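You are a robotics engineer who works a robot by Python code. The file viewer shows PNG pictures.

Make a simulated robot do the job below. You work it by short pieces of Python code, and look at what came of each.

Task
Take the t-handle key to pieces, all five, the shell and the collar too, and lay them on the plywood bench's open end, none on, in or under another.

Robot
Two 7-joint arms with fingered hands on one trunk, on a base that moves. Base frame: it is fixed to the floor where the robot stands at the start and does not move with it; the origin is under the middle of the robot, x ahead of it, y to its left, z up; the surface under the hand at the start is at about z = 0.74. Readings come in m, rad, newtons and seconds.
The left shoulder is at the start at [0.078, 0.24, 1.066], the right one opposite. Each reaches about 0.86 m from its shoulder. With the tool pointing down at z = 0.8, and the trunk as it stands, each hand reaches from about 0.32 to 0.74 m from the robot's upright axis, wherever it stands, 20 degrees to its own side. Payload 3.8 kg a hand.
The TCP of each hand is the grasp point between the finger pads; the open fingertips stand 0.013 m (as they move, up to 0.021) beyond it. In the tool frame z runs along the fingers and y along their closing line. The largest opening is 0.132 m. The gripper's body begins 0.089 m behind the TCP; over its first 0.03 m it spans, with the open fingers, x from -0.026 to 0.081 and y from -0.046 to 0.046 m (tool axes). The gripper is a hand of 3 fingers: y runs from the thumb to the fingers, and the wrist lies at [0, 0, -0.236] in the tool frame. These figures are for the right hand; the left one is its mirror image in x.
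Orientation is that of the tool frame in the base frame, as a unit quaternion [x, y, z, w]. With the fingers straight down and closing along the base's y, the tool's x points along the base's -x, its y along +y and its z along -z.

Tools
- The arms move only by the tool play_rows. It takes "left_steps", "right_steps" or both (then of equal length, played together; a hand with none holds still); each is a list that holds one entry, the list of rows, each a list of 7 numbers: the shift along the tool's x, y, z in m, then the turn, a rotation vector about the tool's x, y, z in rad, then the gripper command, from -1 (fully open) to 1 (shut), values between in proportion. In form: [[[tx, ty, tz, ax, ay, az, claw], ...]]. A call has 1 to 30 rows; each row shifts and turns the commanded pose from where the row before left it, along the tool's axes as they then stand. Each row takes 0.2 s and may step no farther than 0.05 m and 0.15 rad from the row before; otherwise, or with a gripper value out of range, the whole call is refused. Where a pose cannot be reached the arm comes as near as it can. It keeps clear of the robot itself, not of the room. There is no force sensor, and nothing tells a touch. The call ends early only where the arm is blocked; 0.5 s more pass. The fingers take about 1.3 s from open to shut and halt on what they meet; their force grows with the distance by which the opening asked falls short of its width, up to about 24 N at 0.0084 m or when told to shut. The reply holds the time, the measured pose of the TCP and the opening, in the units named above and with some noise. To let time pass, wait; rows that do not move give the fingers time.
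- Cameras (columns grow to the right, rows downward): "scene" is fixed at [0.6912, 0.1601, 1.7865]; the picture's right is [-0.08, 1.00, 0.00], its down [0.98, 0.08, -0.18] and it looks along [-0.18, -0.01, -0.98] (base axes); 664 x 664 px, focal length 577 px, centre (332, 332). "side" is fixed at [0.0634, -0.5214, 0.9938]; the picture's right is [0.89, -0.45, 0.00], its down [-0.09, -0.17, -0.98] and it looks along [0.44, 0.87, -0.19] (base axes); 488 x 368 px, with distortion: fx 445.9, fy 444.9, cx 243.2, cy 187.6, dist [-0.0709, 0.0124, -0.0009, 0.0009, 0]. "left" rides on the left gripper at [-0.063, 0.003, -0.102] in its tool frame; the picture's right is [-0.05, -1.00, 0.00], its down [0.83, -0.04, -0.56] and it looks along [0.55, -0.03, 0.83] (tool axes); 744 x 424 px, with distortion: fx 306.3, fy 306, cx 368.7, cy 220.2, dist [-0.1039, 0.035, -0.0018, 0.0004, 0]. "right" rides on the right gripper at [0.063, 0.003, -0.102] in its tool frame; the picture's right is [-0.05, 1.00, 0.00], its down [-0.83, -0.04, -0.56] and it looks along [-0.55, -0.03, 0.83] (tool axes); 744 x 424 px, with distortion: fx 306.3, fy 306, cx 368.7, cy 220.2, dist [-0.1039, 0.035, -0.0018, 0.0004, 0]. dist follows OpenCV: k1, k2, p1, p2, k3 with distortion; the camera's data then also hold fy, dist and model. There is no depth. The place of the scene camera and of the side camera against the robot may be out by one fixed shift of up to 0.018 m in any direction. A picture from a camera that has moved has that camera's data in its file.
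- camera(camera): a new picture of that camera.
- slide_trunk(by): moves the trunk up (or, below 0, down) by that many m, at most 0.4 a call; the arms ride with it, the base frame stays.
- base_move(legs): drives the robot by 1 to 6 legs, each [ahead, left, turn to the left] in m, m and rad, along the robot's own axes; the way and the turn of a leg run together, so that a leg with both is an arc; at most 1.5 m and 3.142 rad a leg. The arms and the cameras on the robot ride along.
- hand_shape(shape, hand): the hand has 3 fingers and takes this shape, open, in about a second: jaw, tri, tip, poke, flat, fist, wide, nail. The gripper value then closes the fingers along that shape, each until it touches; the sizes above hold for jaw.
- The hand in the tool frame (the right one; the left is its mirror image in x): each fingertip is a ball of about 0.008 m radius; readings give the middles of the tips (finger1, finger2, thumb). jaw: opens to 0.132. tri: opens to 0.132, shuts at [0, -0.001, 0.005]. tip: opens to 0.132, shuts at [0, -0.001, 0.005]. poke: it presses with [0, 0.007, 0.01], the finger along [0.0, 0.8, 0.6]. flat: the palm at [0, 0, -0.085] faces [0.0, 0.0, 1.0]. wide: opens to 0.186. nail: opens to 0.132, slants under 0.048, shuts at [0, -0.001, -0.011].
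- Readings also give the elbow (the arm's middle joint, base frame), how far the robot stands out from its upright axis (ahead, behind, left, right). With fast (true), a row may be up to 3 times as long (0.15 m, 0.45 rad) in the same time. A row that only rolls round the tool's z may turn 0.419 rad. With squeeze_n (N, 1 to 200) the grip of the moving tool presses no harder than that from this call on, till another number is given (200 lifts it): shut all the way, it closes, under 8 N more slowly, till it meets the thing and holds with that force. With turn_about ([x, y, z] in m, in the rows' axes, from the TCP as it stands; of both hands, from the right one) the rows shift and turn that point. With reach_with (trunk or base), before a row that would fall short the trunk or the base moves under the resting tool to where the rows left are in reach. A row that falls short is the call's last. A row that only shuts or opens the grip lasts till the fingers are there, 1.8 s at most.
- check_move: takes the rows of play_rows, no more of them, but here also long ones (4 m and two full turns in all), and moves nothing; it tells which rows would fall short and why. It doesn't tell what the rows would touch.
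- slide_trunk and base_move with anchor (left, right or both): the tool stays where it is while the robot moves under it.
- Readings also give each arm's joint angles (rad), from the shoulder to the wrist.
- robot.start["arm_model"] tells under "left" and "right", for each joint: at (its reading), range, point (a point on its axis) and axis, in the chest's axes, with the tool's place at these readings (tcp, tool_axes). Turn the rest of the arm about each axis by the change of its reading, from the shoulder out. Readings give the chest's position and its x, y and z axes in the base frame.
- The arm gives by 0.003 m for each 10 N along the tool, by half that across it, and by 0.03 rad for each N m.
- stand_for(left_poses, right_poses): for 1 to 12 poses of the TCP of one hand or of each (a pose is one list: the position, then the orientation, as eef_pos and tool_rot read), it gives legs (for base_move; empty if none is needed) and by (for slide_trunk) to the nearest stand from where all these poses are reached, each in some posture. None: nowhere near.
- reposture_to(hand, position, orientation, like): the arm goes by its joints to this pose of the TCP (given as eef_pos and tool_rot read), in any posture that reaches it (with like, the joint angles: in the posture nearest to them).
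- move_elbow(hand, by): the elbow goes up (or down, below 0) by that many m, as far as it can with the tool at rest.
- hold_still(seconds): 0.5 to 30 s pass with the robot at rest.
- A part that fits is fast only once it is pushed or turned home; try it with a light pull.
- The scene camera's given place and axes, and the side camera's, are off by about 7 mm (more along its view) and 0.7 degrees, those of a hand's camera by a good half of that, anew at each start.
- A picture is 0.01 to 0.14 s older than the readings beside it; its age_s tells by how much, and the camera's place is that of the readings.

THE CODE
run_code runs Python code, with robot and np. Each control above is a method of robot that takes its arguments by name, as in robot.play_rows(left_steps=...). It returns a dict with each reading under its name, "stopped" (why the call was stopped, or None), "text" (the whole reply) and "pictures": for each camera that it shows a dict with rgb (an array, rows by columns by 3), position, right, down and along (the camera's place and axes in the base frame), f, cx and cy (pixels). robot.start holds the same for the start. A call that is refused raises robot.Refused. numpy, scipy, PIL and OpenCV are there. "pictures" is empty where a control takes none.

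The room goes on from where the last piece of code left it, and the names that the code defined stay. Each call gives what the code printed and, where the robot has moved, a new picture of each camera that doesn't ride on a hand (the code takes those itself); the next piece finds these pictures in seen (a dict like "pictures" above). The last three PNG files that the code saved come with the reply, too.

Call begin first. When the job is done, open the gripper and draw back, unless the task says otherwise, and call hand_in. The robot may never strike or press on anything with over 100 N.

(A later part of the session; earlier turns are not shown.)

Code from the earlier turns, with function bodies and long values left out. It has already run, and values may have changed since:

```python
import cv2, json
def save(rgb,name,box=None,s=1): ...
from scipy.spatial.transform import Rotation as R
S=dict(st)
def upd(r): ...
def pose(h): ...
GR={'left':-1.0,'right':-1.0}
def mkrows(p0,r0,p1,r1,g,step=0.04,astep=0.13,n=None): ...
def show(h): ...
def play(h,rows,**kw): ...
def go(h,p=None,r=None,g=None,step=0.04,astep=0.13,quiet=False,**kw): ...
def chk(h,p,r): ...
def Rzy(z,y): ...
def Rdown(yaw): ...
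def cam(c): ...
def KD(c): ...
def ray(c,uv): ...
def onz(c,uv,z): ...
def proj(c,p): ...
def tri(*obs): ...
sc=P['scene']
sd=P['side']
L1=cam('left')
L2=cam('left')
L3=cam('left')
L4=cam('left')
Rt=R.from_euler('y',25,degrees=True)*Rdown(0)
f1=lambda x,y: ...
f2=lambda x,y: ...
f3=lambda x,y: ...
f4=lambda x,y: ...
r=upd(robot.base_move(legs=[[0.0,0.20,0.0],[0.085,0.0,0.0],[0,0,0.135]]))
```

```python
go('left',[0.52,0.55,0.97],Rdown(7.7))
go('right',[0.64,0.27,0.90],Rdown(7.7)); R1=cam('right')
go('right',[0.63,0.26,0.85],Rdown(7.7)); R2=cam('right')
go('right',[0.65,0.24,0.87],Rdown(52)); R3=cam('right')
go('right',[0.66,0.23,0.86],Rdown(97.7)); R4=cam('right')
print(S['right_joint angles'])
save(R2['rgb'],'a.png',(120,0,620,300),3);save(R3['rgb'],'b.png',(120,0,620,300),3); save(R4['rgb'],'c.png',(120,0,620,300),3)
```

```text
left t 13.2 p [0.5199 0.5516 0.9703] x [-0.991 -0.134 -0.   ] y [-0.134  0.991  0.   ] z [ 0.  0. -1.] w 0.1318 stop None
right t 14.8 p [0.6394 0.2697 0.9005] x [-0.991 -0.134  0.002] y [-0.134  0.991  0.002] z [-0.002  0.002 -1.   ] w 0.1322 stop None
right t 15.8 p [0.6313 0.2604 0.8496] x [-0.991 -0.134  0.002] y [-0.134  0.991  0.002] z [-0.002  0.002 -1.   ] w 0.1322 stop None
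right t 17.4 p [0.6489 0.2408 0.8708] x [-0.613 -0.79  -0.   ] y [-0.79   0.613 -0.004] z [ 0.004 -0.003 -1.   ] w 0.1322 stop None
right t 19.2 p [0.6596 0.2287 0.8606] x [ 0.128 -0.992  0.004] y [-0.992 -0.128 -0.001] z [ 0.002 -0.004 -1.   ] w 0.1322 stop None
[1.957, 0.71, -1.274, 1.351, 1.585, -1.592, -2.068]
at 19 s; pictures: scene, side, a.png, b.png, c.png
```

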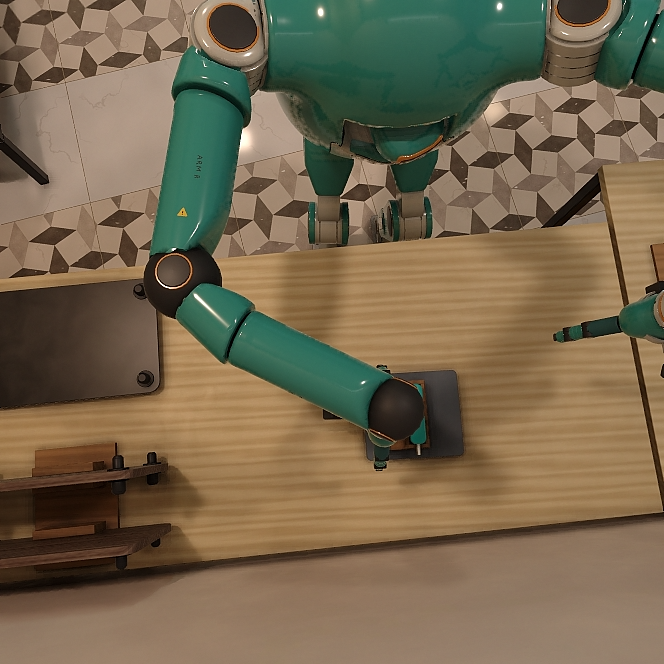

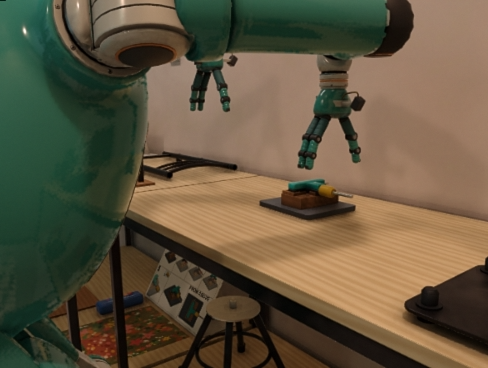

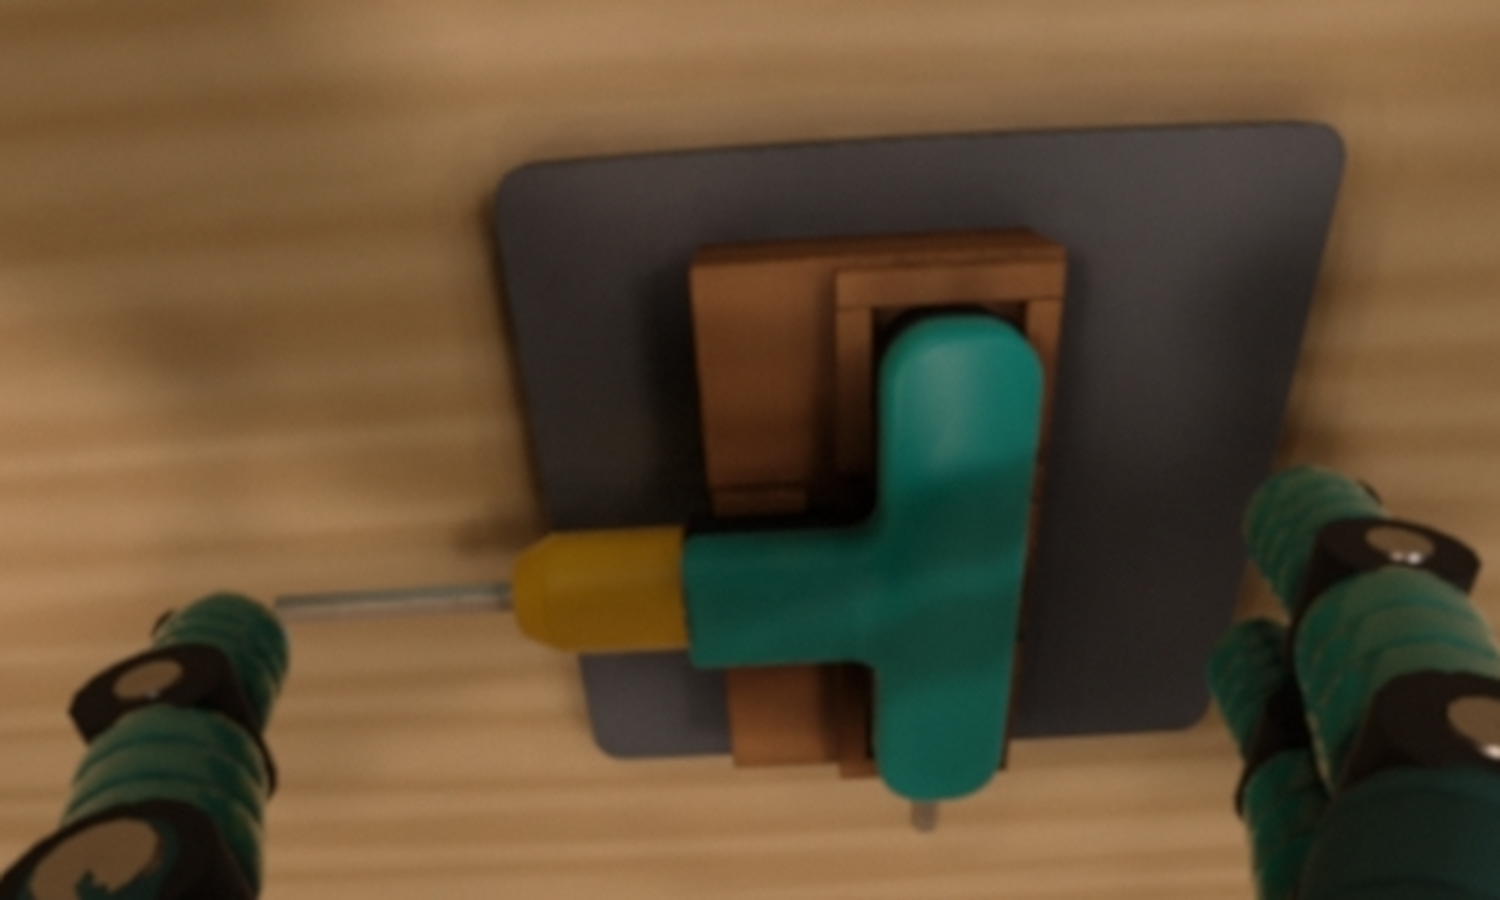

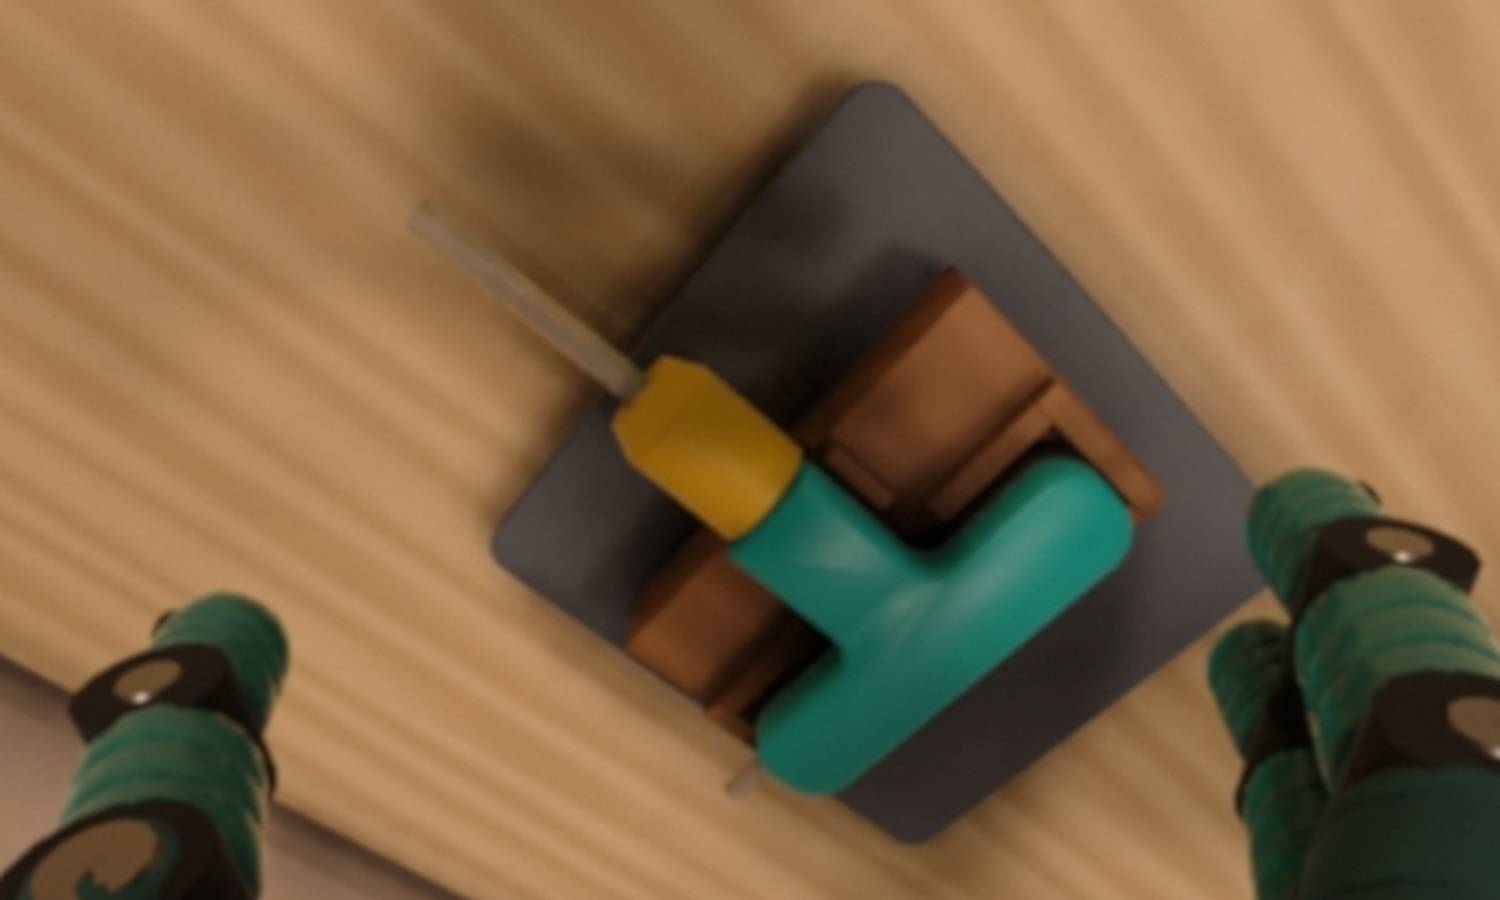

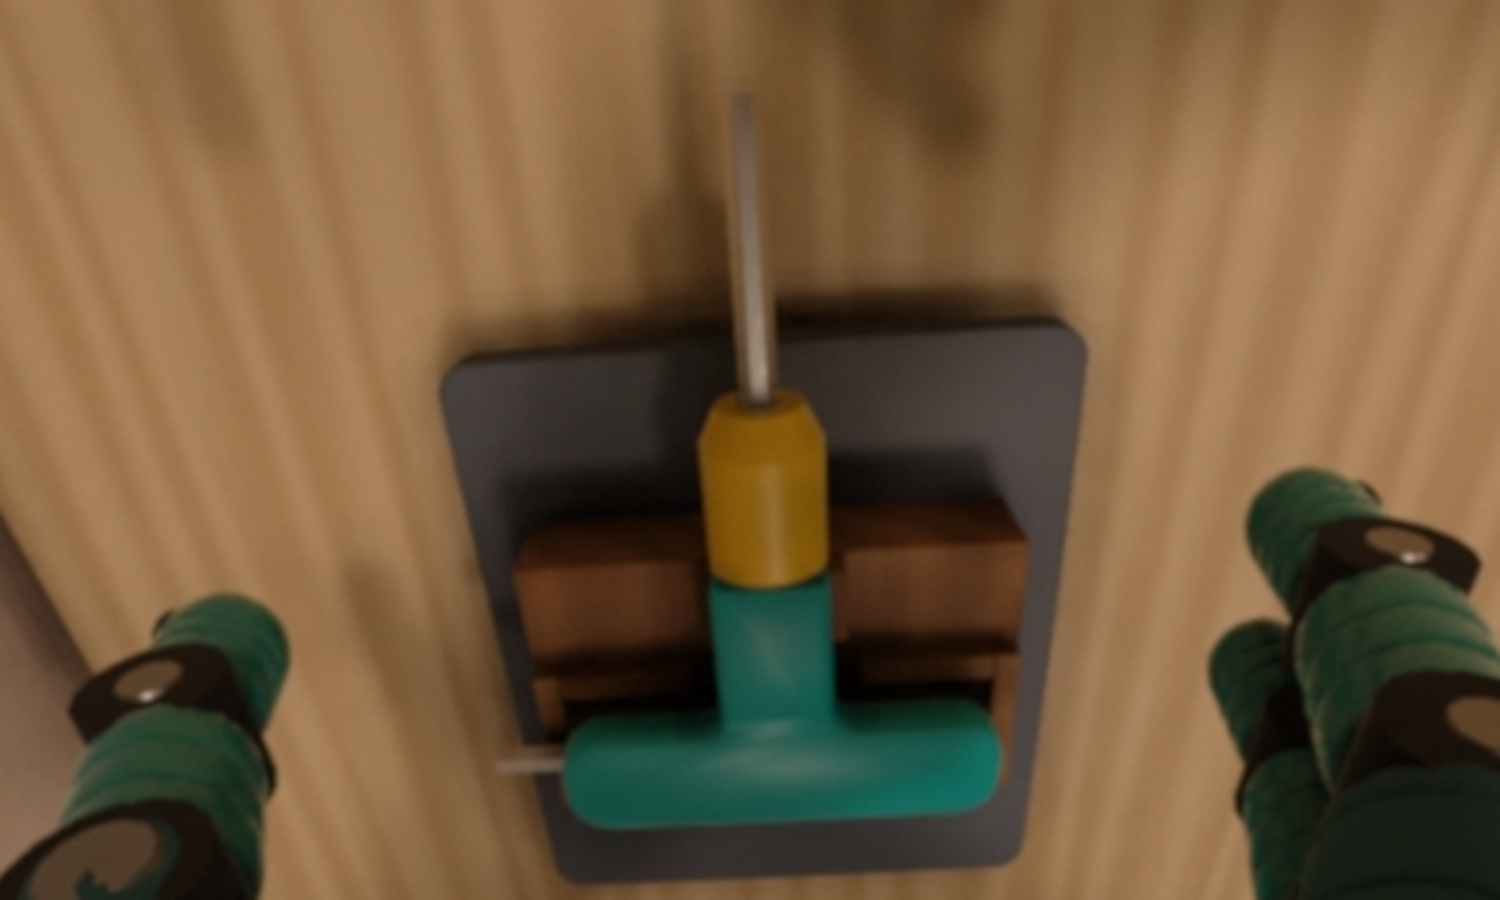

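```python
from scipy.optimize import least_squares
g=lambda x,y:(120+x/3,y/3)
obs=[]
def add(c,cn,f,d):
    for k,v in d.items(): obs.append((c,cn,k,np.array(f(*v))))
add(R2,'right',g,dict(tip=(277,607),root=(513,596),bit=(924,828),bnr=(692,267),bfr=(734,766),rnr=(836,274),rnl=(1066,261),rfr=(840,775),pnr=(505,178),pnl=(1335,132),pfr=(604,750),pfl=(1200,720)))
add(R3,'right',g,dict(tip=(418,212),root=(637,388),bit=(733,791),bnr=(970,283),bfr=(629,648),rnr=(1058,380),rnl=(1165,497),rfr=(706,712),pnr=(877,83),pfr=(492,548),pfl=(912,843)))
add(R4,'right',g,dict(tip=(742,97),root=(760,403),bit=(497,767),bnr=(1027,540),bfr=(517,572),rnr=(1018,653),rfr=(533,678),pnr=(1078,334),pfr=(447,372),pfl=(565,877),pnl=(1017,857)))
add(L1,'left',lambda x,y:(x/1.5,y/1.5),dict(tip=(757,107),root=(661,112),bnr=(588,214),rnr=(547,219),pnr=(643,217),pnl=(404,236)))
add(L2,'left',lambda x,y:(x/2,y/2),dict(tip=(1098,267),root=(922,277),bit=(579,35),bfr=(765,60),bnr=(787,434),rfr=(667,75),rfl=(520,91),rnr=(714,446),pnr=(880,423),pnl=(479,449),pfl=(341,54)))
add(L3,'left',lambda x,y:(100+x/3,y/3),dict(tip=(984,406),root=(728,426),bit=(223,110),bfr=(495,134),bnr=(611,646),rfr=(357,163),rfl=(176,183),rnr=(505,663),pfr=(700,28),pnr=(772,631)))
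add(L4,'left',lambda x,y:(250+x/3,y/3),dict(tip=(1180,459),root=(960,474),bit=(560,150),bfr=(777,185),bnr=(715,678),rfr=(660,207),rfl=(447,220),rnr=(622,698),pfr=(915,82),pnr=(810,662),pnl=(240,701),pfl=(143,151)))
add(sc,'scene',lambda x,y:(320+x/6,350+y/6),dict(tip=(97,411),root=(279,402),bit=(596,630),bnr=(396,193),bfr=(427,600),pnr=(254,158),pnl=(812,126),pfr=(289,657),pfl=(857,624)))
add(sd,'side',lambda x,y:(245+x/8,160+y/8),dict(tip=(862,290),bnr=(455,313),pnr=(505,441),pnl=(118,331),pfr=(882,365)))
names=sorted({o[2] for o in obs}); cams=['left','right','scene','side']
def corr(c,v):
    M=np.column_stack([c['right'],c['down'],c['along']]); M2=M@R.from_rotvec(v[3:]).as_matrix()
    d=dict(c); d['position']=np.array(c['position'])+M@v[:3]; d['right'],d['down'],d['along']=M2.T
    return d
X0=np.array([tri(*[(o[0],tuple(o[3])) for o in obs if o[2]==n])[0] for n in names])
def resid(x):
    V=x[:24].reshape(4,6); X=x[24:].reshape(-1,3); out=[]
    for c,cn,k,uv in obs: out+=list((proj(corr(c,V[cams.index(cn)]),X[names.index(k)])+0.5*0-uv)/0.8)
    for i in range(4):
        s=(0.003,0.006) if i<2 else (0.012,0.012)
        out+=list(V[i,:3]/s[0])+list(V[i,3:]/s[1])
    return np.array(out)
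sol=least_squares(resid,np.r_[np.zeros(24),X0.ravel()],loss='soft_l1',x_scale=0.001)
CV=dict(zip(cams,sol.x[:24].reshape(4,6))); X=dict(zip(names,sol.x[24:].reshape(-1,3)))
print(CV); 
for n in names: print(n,X[n])
rr=resid(sol.x)[:-24].reshape(-1,2)*0.8
print(np.sqrt((rr**2).mean()), [(o[1],o[2],r.round(1)) for o,r in zip(obs,rr) if np.abs(r).max()>1.5])
for a,b in [('bnr','bfr'),('pnr','pfr'),('pnl','pfl'),('rnr','rfr'),('tip','root'),('pnr','pnl')]:
    d=X[b]-X[a]; print(a,b,np.degrees(np.arctan2(d[1],d[0])),np.linalg.norm(d))
```

```text
{'left': array([-0.0057, -0.0001,  0.001 ,  0.0055, -0.0048,  0.01  ]), 'right': array([ 0.0024,  0.0007, -0.0023,  0.0095, -0.0105,  0.0041]), 'scene': array([ 0.0019,  0.0042,  0.0133, -0.0029,  0.004 ,  0.0078]), 'side': array([-0.0022, -0.0006,  0.0039, -0.0056,  0.0039,  0.0007])}
bfr [0.7107 0.2661 0.7813]
bit [0.7149 0.311  0.7937]
bnr [0.5975 0.2509 0.7812]
pfl [0.709  0.3927 0.7535]
pfr [0.7304 0.23   0.7543]
pnl [0.5657 0.3752 0.7524]
pnr [0.5877 0.2117 0.7558]
rfl [0.7013 0.3295 0.7832]
rfr [0.7061 0.2904 0.7879]
rnl [0.5902 0.3147 0.7877]
rnr [0.5955 0.2762 0.7879]
root [0.6594 0.2196 0.796 ]
tip [0.6657 0.1698 0.7961]
0.8651783194795214 [('right', 'root', array([1.7, 0.5])), ('right', 'bit', array([-0. , -1.9])), ('right', 'pfl', array([-2.2, -0.1])), ('right', 'tip', array([-1.7, -0.1])), ('right', 'root', array([-1.9,  0.7])), ('right', 'bfr', array([-1.5, -0.4])), ('right', 'bit', array([ 1.4, -2.2])), ('left', 'pnl', array([1.2, 1.7])), ('left', 'bit', array([-1. , -2.8])), ('left', 'bfr', array([-0.2, -2.1])), ('left', 'bnr', array([ 0.2, -2. ])), ('left', 'rnr', array([ 0.1, -1.5])), ('left', 'pnr', array([-0.4, -1.6])), ('left', 'root', array([1.9, 1.5])), ('left', 'rfl', array([0.1, 1.6])), ('left', 'root', array([-3.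 ,  1.6]))]
bnr bfr 7.639882295149041 0.11414300754469361
pnr pfr 7.285230524149095 0.14386887439861668
pnl pfl 6.940011191810595 0.14435769288051534
rnr rfr 7.301196923308937 0.11154222984383319
tip root 97.2686720639283 0.0501988022975137
pnr pnl 97.68552194384401 0.16502696813405318
at 19 s; pictures: none, as the robot has not moved
```

```python
_cam=cam
def cam(c): return corr(_cam(c),CV[c])
YAW=7.4
U=np.array([np.cos(np.radians(YAW)),np.sin(np.radians(YAW)),0]); V=np.array([-U[1],U[0],0]); Z=np.array([0,0,1.])
O=np.array([0.6594,0.2196,0.0])
def K(u,v,z): return O+u*U+v*V+z*Z
def toK(p): d=np.array(p)-O; return np.array([d@U,d@V,d[2]]).round(4)
def tilt(axis,deg): return R.from_rotvec(np.array(axis)*np.radians(deg))
go('right',K(0,-0.12,0.90),Rdown(YAW+90))
Rl=tilt(U,-45)*Rdown(YAW+90)
print(Rl.as_matrix())
chk('left',K(0,0.20,0.90),Rdown(YAW+90))
chk('left',K(0,0.12,0.835),Rl)
```

```text
right t 20.4 p [0.6743 0.1014 0.9008] x [ 0.128 -0.992  0.   ] y [-0.992 -0.128 -0.003] z [ 0.003  0.    -1.   ] w 0.1322 stop None
[[ 0.0911 -0.9917  0.0911]
 [-0.7012 -0.1288 -0.7012]
 [ 0.7071  0.     -0.7071]]
every row is in reach
left fingertips at the last pose, as now bent (base frame): [[0.56, 0.419, 0.895], [0.563, 0.395, 0.895], [0.709, 0.427, 0.896]]
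every row is in reach
left fingertips at the last pose, as now bent (base frame): [[0.572, 0.333, 0.823], [0.574, 0.316, 0.84], [0.721, 0.345, 0.833]]
at 20 s; pictures: scene, side
```

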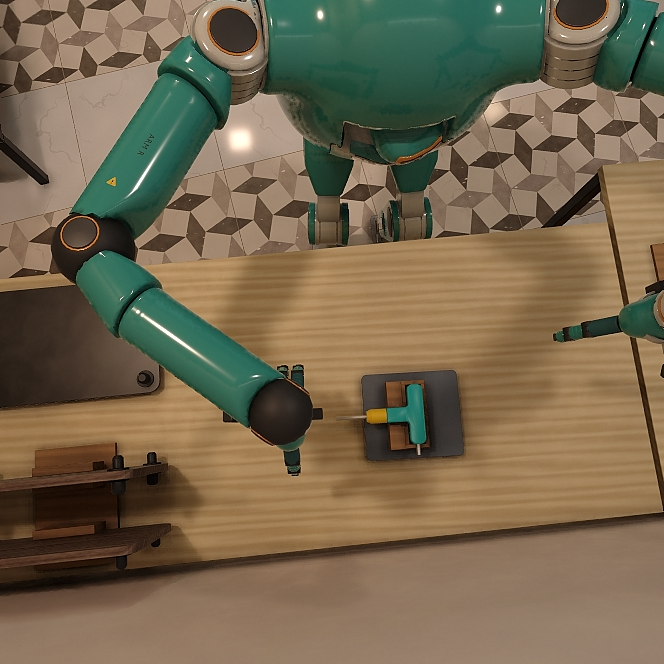

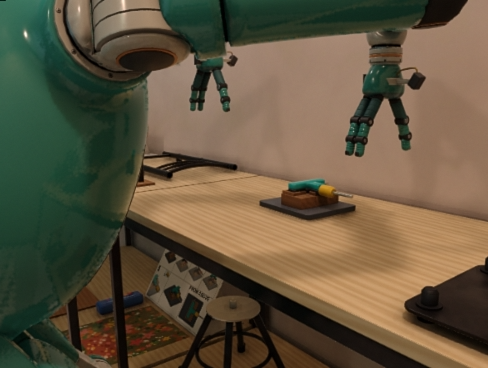

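```python
go('left',K(0,0.20,0.90),Rdown(YAW+90)); print(S['left_elbow'],S['left_joint angles'])
go('left',K(0,0.14,0.87),Rl); print(S['left_elbow'],S['left_joint angles'])
go('left',K(0,0.105,0.832),Rl); print(S['left_elbow'],S['left_joint angles'])
L5=cam('left'); print(L5['position'])
save(np.rot90(L5['rgb'],2),'a.png',None,2)
im=np.rot90(L5['rgb'],2).astype(float); im=255*(im/255)**0.55
save(im,'b.png',(220,140,540,340),4.5)
```

```text
left t 23.5 p [0.6352 0.4172 0.9003] x [ 0.134 -0.991 -0.005] y [-0.991 -0.134 -0.006] z [ 0.005  0.006 -1.   ] w 0.1318 stop None
[0.4085, 0.6142, 1.1608] [2.173, 0.988, -1.541, 1.485, -1.319, 1.484, 0.948]
left t 25.2 p [0.6403 0.3599 0.8708] x [ 0.091 -0.7    0.708] y [-0.992 -0.128 -0.   ] z [ 0.091 -0.702 -0.706] w 0.1318 stop None
[0.3636, 0.6805, 1.0638] [1.719, 1.148, -1.222, 1.541, -0.937, 0.983, 0.552]
left t 26.0 p [0.6467 0.3218 0.8315] x [ 0.092 -0.701  0.707] y [-0.992 -0.129  0.002] z [ 0.09  -0.702 -0.707] w 0.1318 stop None
[0.3832, 0.6577, 1.0387] [1.696, 1.044, -1.258, 1.51, -0.997, 0.902, 0.574]
[0.6235 0.4363 0.8596]
at 26 s; pictures: scene, side, a.png, b.png
```

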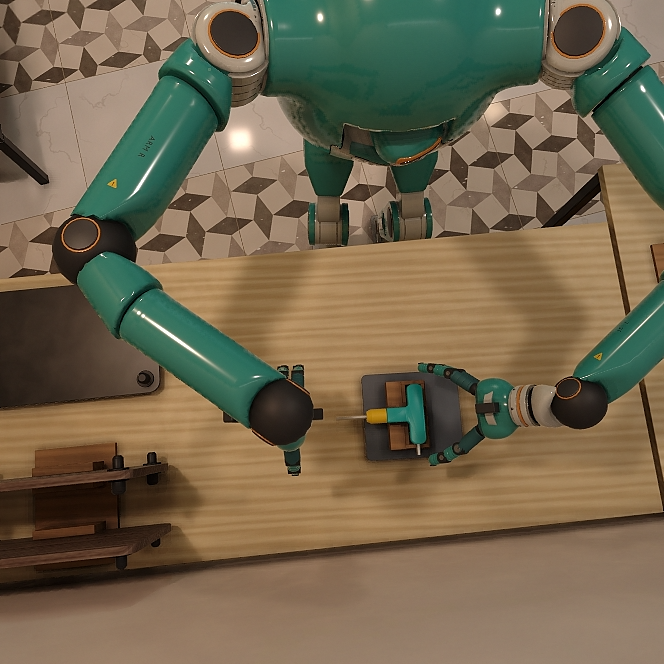

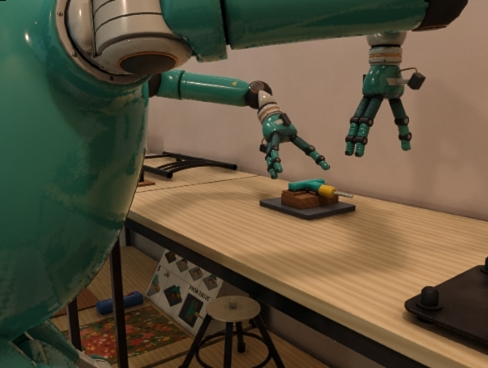

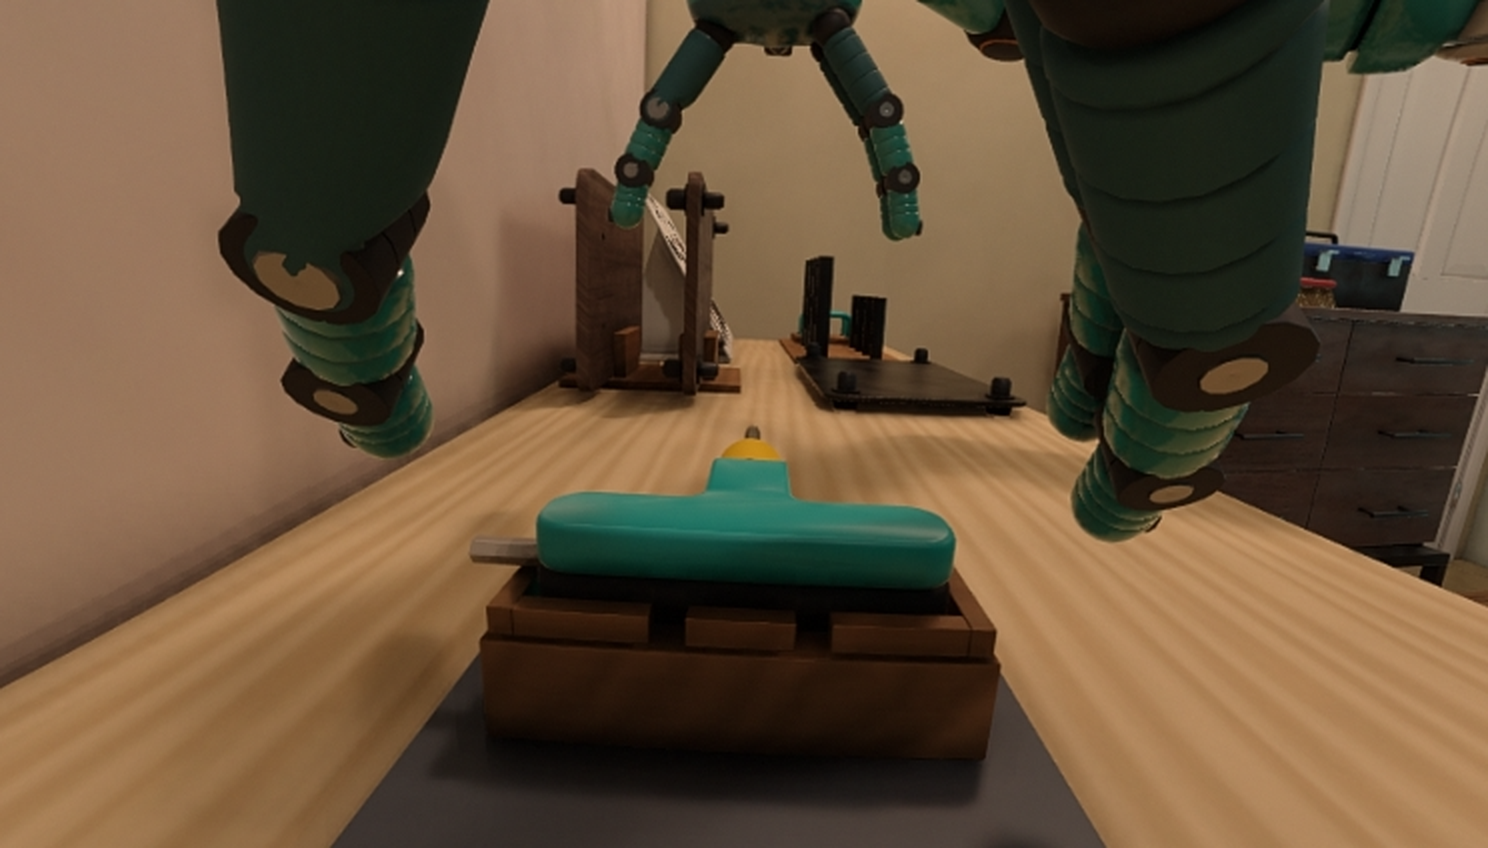

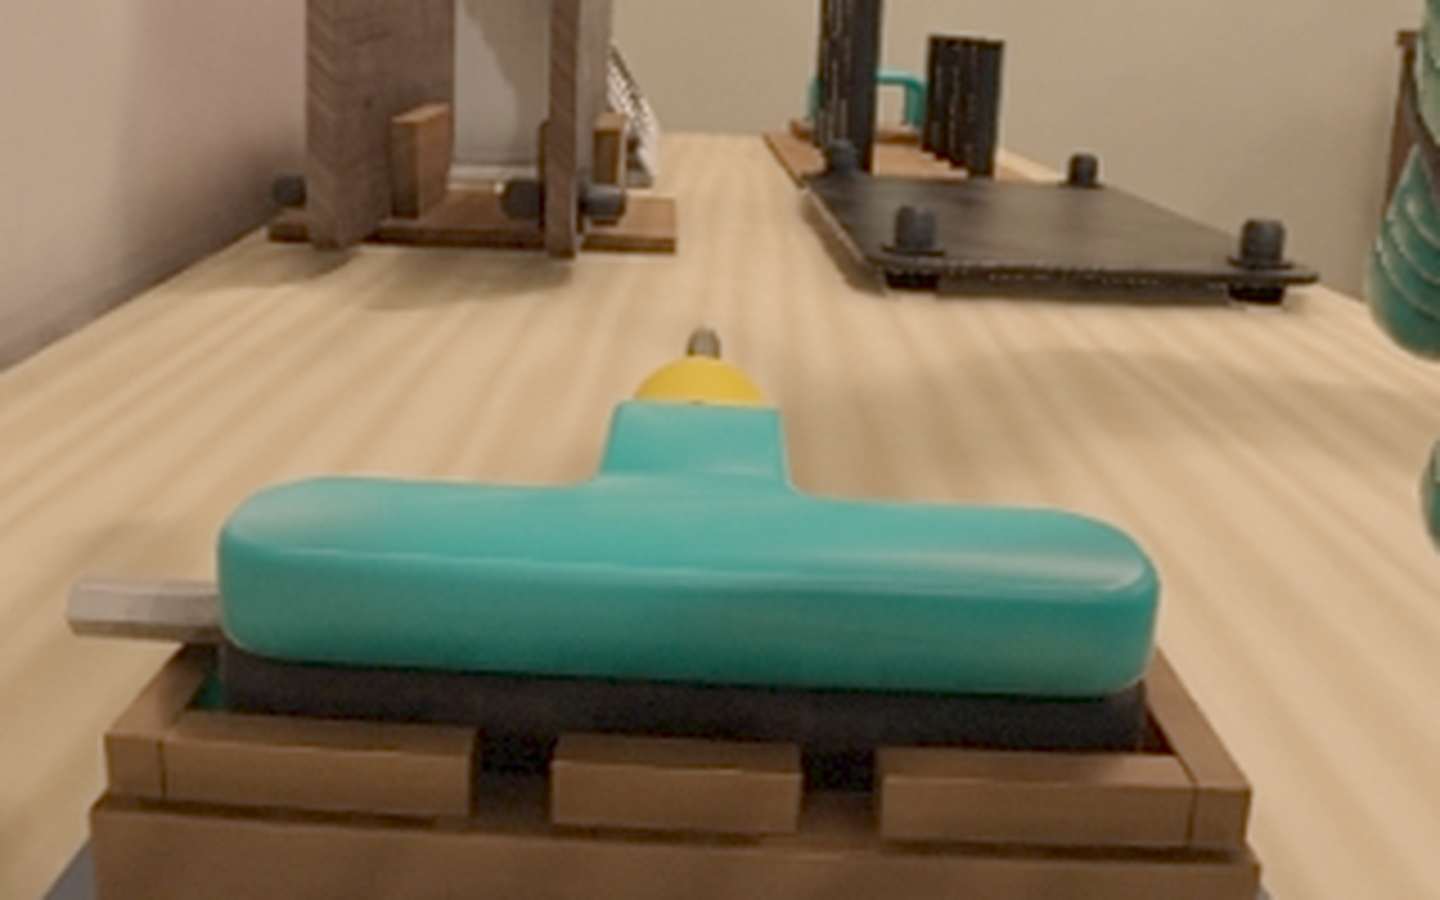

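```python
ims=[]
for shp in ['tri','tip','nail','jaw']:
    upd(robot.hand_shape(shape=shp,hand='right'))
    print(shp,S['right_fingertips'],S['right_gripper_width'])
    play('right',[[0,0,0,0,0,0,0.6]])
    print('  0.6',S['right_fingertips'],S['right_gripper_width'])
    a=cam('left'); b=cam('right')
    ims.append(np.hstack([cv2.resize(np.rot90(a['rgb'],2)[0:141,290:470].copy(),(540,424),interpolation=cv2.INTER_CUBIC),b['rgb']]))
    GR['right']=-1
save(np.vstack(ims[:2]),'a.png'); save(np.vstack(ims[2:]),'b.png')
```

```text
tri [[0.0129, 0.0738, 0.0049], [-0.0117, 0.0744, 0.005], [-0.0004, -0.0747, 0.0035]] 0.1322
  0.6 [[0.012, 0.02, 0.0046], [-0.0121, 0.0203, 0.0058], [0.0005, -0.0219, 0.004]] 0.026
tip [[0.0121, 0.0712, 0.006], [-0.0122, 0.0715, 0.0057], [-0.0004, -0.073, 0.0059]] 0.1318
  0.6 [[0.0121, 0.0181, 0.0042], [-0.0123, 0.0175, 0.0043], [0.0003, -0.0208, 0.0027]] 0.0269
nail [[0.0111, 0.0727, 0.0054], [-0.0125, 0.072, 0.006], [0.0005, -0.0722, 0.0042]] 0.1251
  0.6 [[0.0124, 0.0201, -0.0116], [-0.0115, 0.0204, -0.0112], [0.0004, -0.022, -0.0131]] 0.027
jaw [[0.0117, 0.0733, 0.0059], [-0.0113, 0.073, 0.0054], [0.0001, -0.074, 0.0048]] 0.1309
  0.6 [[0.0121, 0.0168, 0.0026], [-0.0119, 0.0166, 0.004], [-0.0002, -0.019, 0.0021]] 0.0248
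at 40 s; pictures: scene, side, a.png, b.png
```

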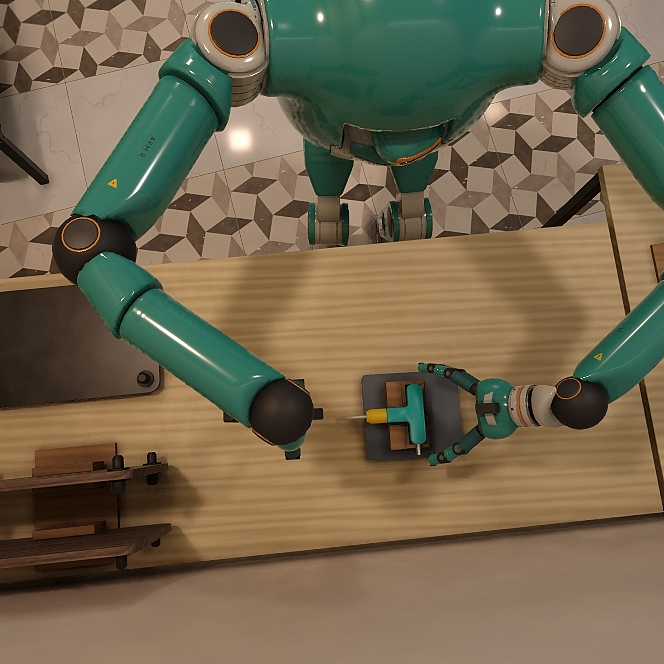

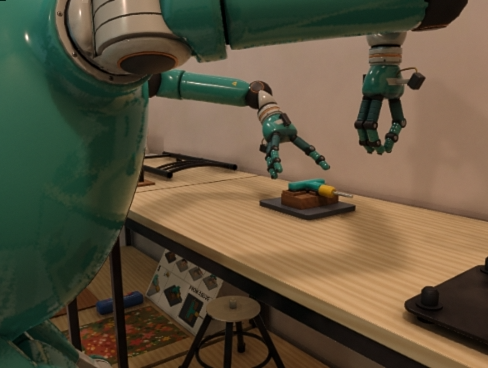

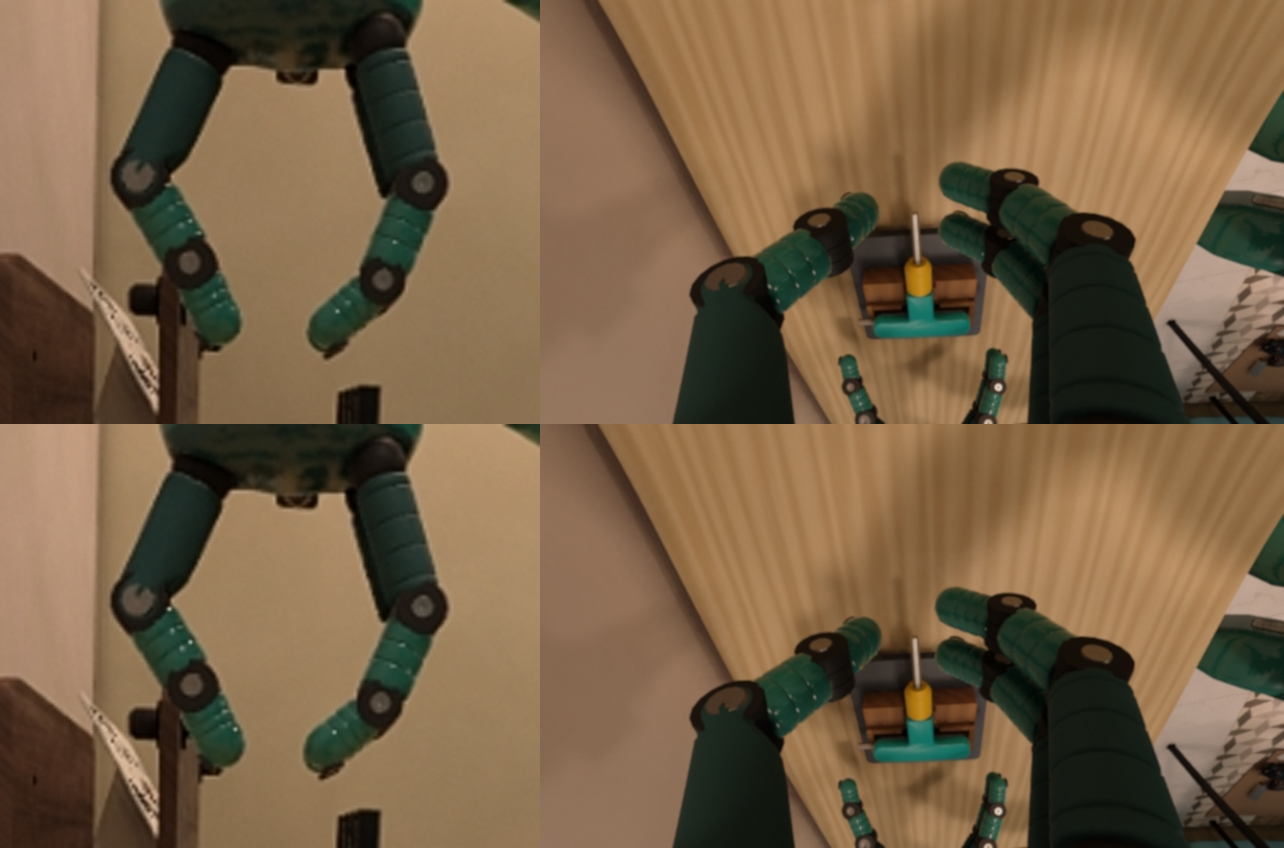

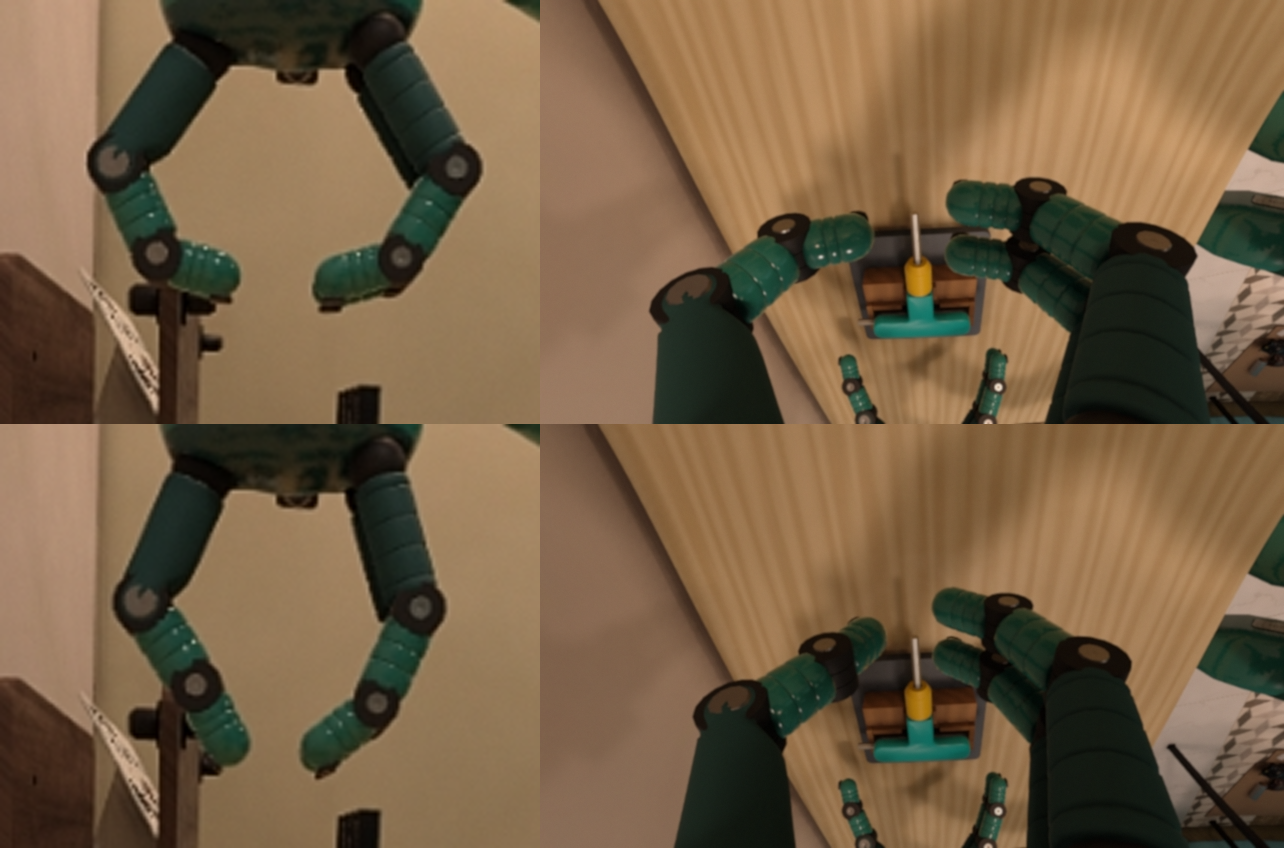

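```python
for n in ['L1','L2','L3','L4']: globals()[n+'c']=corr(globals()[n],CV['left'])
for n in ['R1','R2','R3','R4']: globals()[n+'c']=corr(globals()[n],CV['right'])
def ortho(c,z,u0=-0.08,u1=0.09,v0=-0.06,v1=0.12,s=6000,grid=0.01,gam=0.8):
    us=np.arange(u0,u1,1/s); vs=np.arange(v0,v1,1/s)
    VV,UU=np.meshgrid(vs,us)
    Pw=O+UU[...,None]*U+VV[...,None]*V+z*Z
    q=Pw-c['position']; x=(q@c['right'])/(q@c['along']); y=(q@c['down'])/(q@c['along'])
    Kk,D=KD(c); r2=x*x+y*y; k=1+D[0]*r2+D[1]*r2*r2
    xd=x*k+2*D[2]*x*y+D[3]*(r2+2*x*x); yd=y*k+D[2]*(r2+2*y*y)+2*D[3]*x*y
    im=cv2.remap(np.ascontiguousarray(c['rgb']),(Kk[0,0]*xd+Kk[0,2]-0.5).astype('f4'),(Kk[1,1]*yd+Kk[1,2]-0.5).astype('f4'),cv2.INTER_CUBIC)
    im=(255*(im/255.)**gam).astype(np.uint8)
    ov=im.copy()
    if grid:
        for u in np.arange(np.ceil(u0/grid),u1/grid):
            yy=int(round((u*grid-u0)*s)); cv2.line(ov,(0,yy),(im.shape[1],yy),(255,255,255),1); cv2.putText(im,'%d'%round(u*grid*1000),(2,yy-2),0,0.45,(255,255,0),1)
        for v in np.arange(np.ceil(v0/grid),v1/grid):
            xx=int(round((v*grid-v0)*s)); cv2.line(ov,(xx,0),(xx,im.shape[0]),(255,255,255),1); cv2.putText(im,'%d'%round(v*grid*1000),(xx+2,12),0,0.45,(255,255,0),1)
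        im=cv2.addWeighted(im,0.75,ov,0.25,0)
    return im
save(ortho(L2c,0.796),'a.png'); save(ortho(R2c,0.796),'b.png'); save(ortho(R4c,0.796),'c.png')
def onv(c,uv,v):
    o,d=ray(c,uv); t=(v-toK(o)[1])/(d@V); return toK(o+d*t)
h=lambda x,y:(744-(220+x/4.5),424-(140+y/4.5))
for nm,p in dict(seam=(700,680),topedge=(700,578),rimtop=(700,745),rimbot=(700,832)).items():
    print(nm,[onv(L5,h(*p),v) for v in (0.097,0.104)])
```

```text
seam [array([-0.006 ,  0.097 ,  0.7958]), array([-0.0061,  0.104 ,  0.7995])]
topedge [array([-0.0057,  0.097 ,  0.8065]), array([-0.0058,  0.104 ,  0.8095])]
rimtop [array([-0.0062,  0.097 ,  0.7888]), array([-0.0063,  0.104 ,  0.7929])]
rimbot [array([-0.0065,  0.097 ,  0.7791]), array([-0.0066,  0.104 ,  0.7837])]
at 40 s; pictures: a.png, b.png, c.png
```

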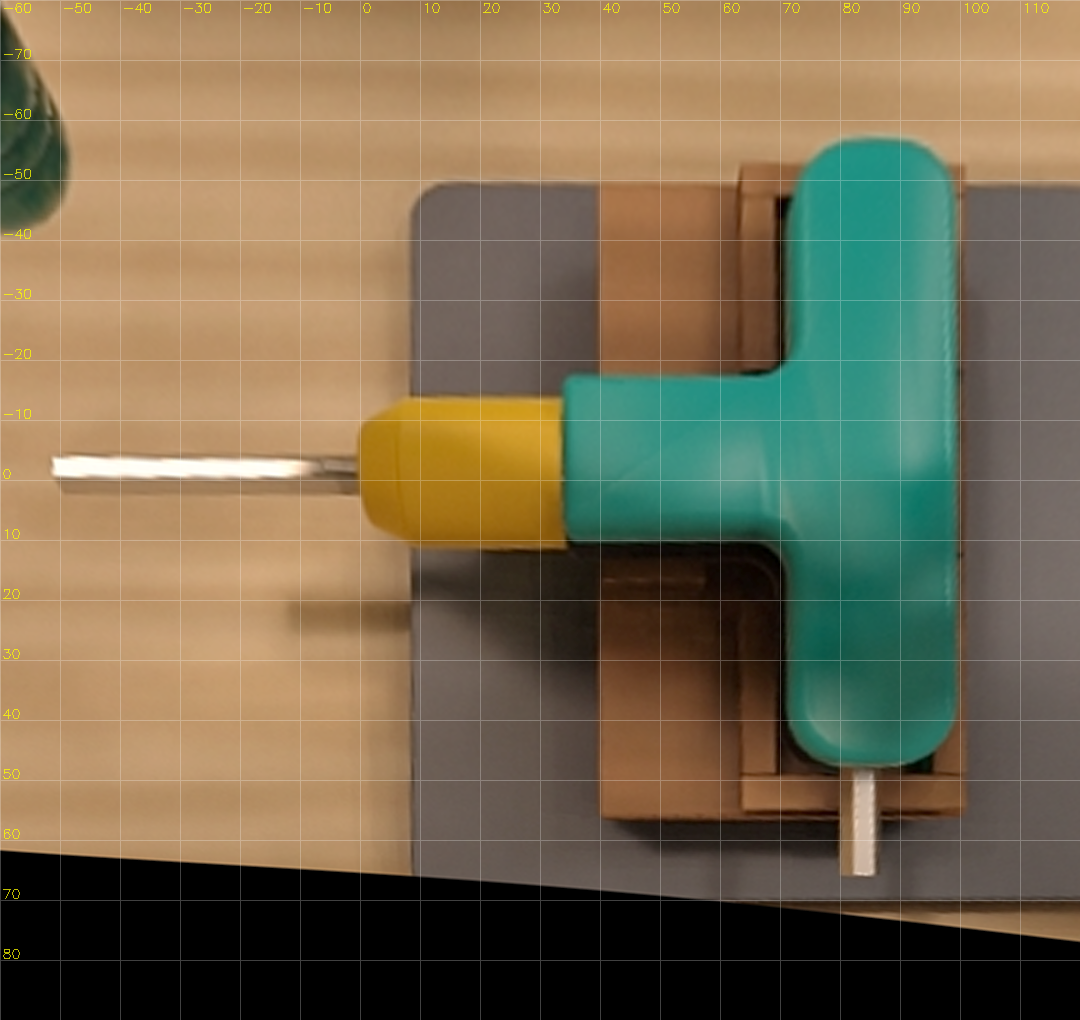

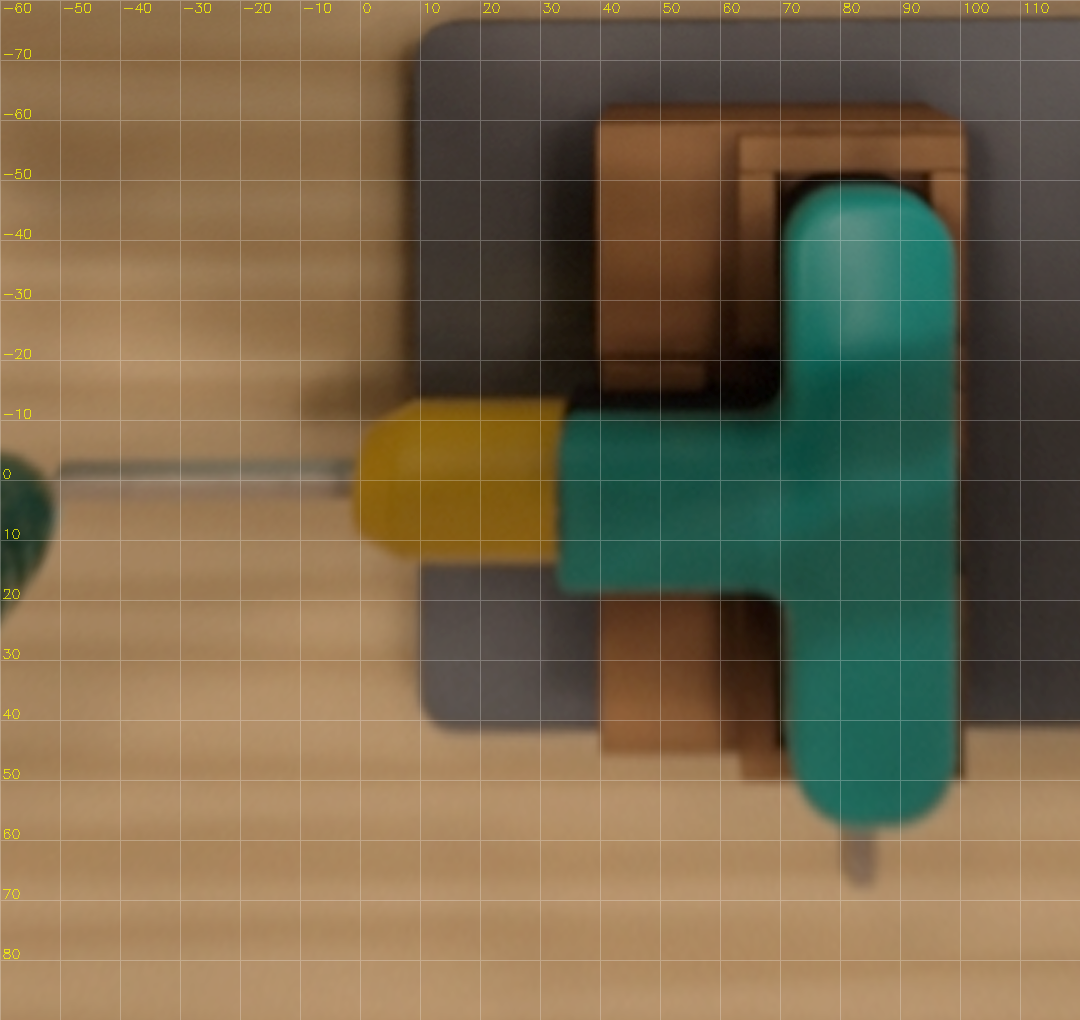

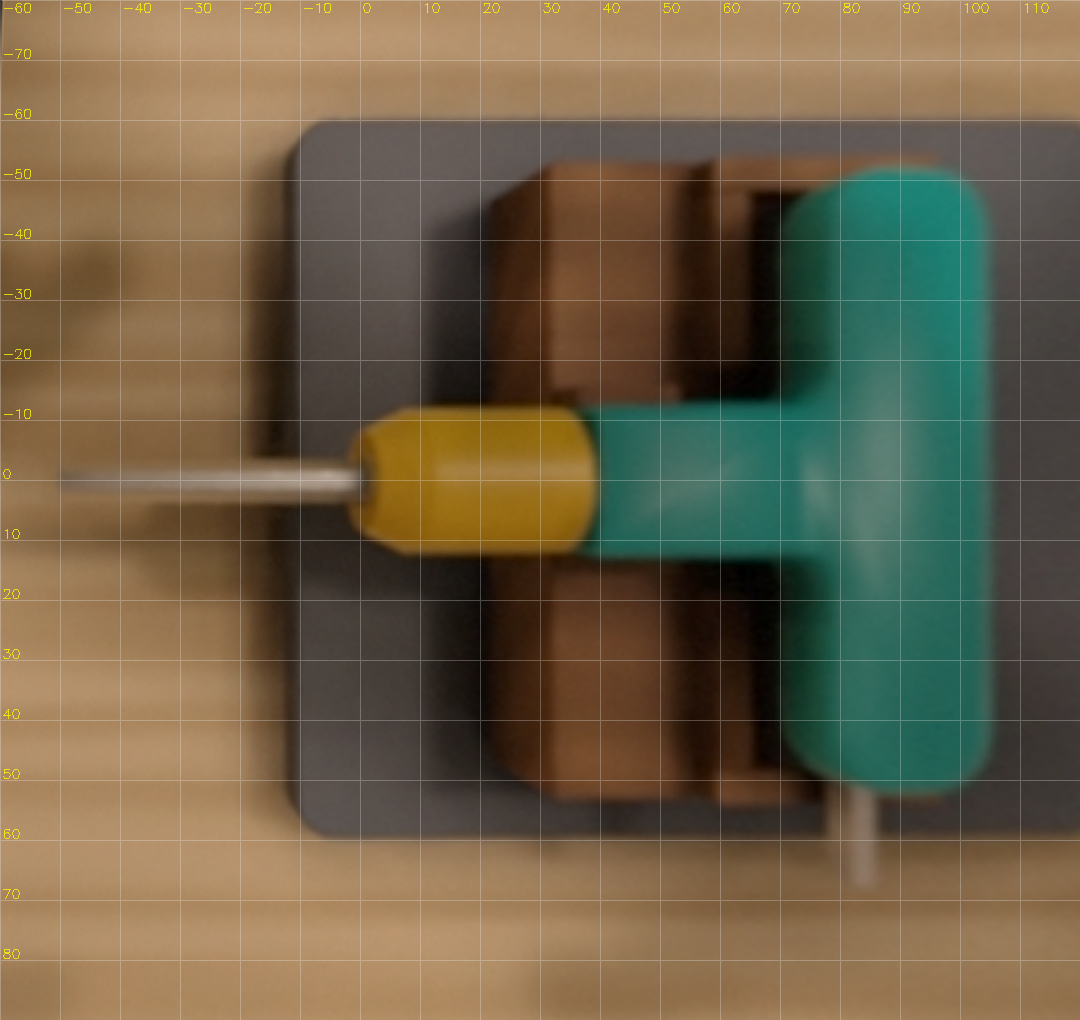

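```python
def gw(w): return float(np.clip(1-2*w/0.132,-1,1))
def grip(h,g,n=1,**kw):
    play(h,[[0,0,0,0,0,0,float(g)]]*n,**kw); print(h,'w',S[h+'_gripper_width'],'tips',S[h+'_fingertips'])
def tips(h):
    p,r=pose(h); return np.array([toK(p+r.apply(t)) for t in S[h+'_fingertips']])
def kshow(h):
    p,r=pose(h); Mk=np.array([U,V,Z])@r.as_matrix()
    print(h,'t',S['time'],'K',toK(p),'z',Mk[:,2].round(3),'y',Mk[:,1].round(3),'w',S[h+'_gripper_width'],S['stopped'] or '')
def gk(h,u,v,z,r=None,g=None,**kw):
    go(h,K(u,v,z),r,g,quiet=True,**kw); kshow(h)
Rc=Rdown(YAW+90)
gk('left',0,0.125,0.84,Rl)
grip('right',gw(0.046))
gk('right',0,0.019,0.86,Rc)
gk('right',0,0.019,0.815,Rc,step=0.015)
gk('right',0,0.019,0.800,Rc,step=0.008)
print(tips('right'))
def both(box=(200,60,560,330),lbox=(230,100,520,320)):
    global A,B
    A=cam('right'); B=cam('left')
    save(A['rgb'],'a.png',box,3.5)
    save(np.rot90(B['rgb'],2),'b.png',lbox,4)
both()
```

```text
left t 40.9 K [-0.0001  0.1259  0.8408] z [-0.001 -0.707 -0.707] y [-1.     0.001  0.001] w 0.1318 
right w 0.0462 tips [[0.0129, 0.0306, 0.0051], [-0.0119, 0.0312, 0.0063], [-0.0004, -0.0322, 0.0042]]
right t 42.9 K [0.0008 0.0184 0.8594] z [-0.001  0.004 -1.   ] y [-1.     0.     0.001] w 0.0459 
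right t 43.9 K [0.0005 0.0194 0.815 ] z [ 0.     0.006 -1.   ] y [-1.  0. -0.] w 0.046 
right t 44.6 K [-0.0004  0.0187  0.8003] z [ 0.001 -0.002 -1.   ] y [-1.     0.    -0.001] w 0.046 
[[-0.031   0.0058  0.7952]
 [-0.0316  0.0306  0.7939]
 [ 0.0318  0.0191  0.7961]]
at 45 s; pictures: scene, side, a.png, b.png
```

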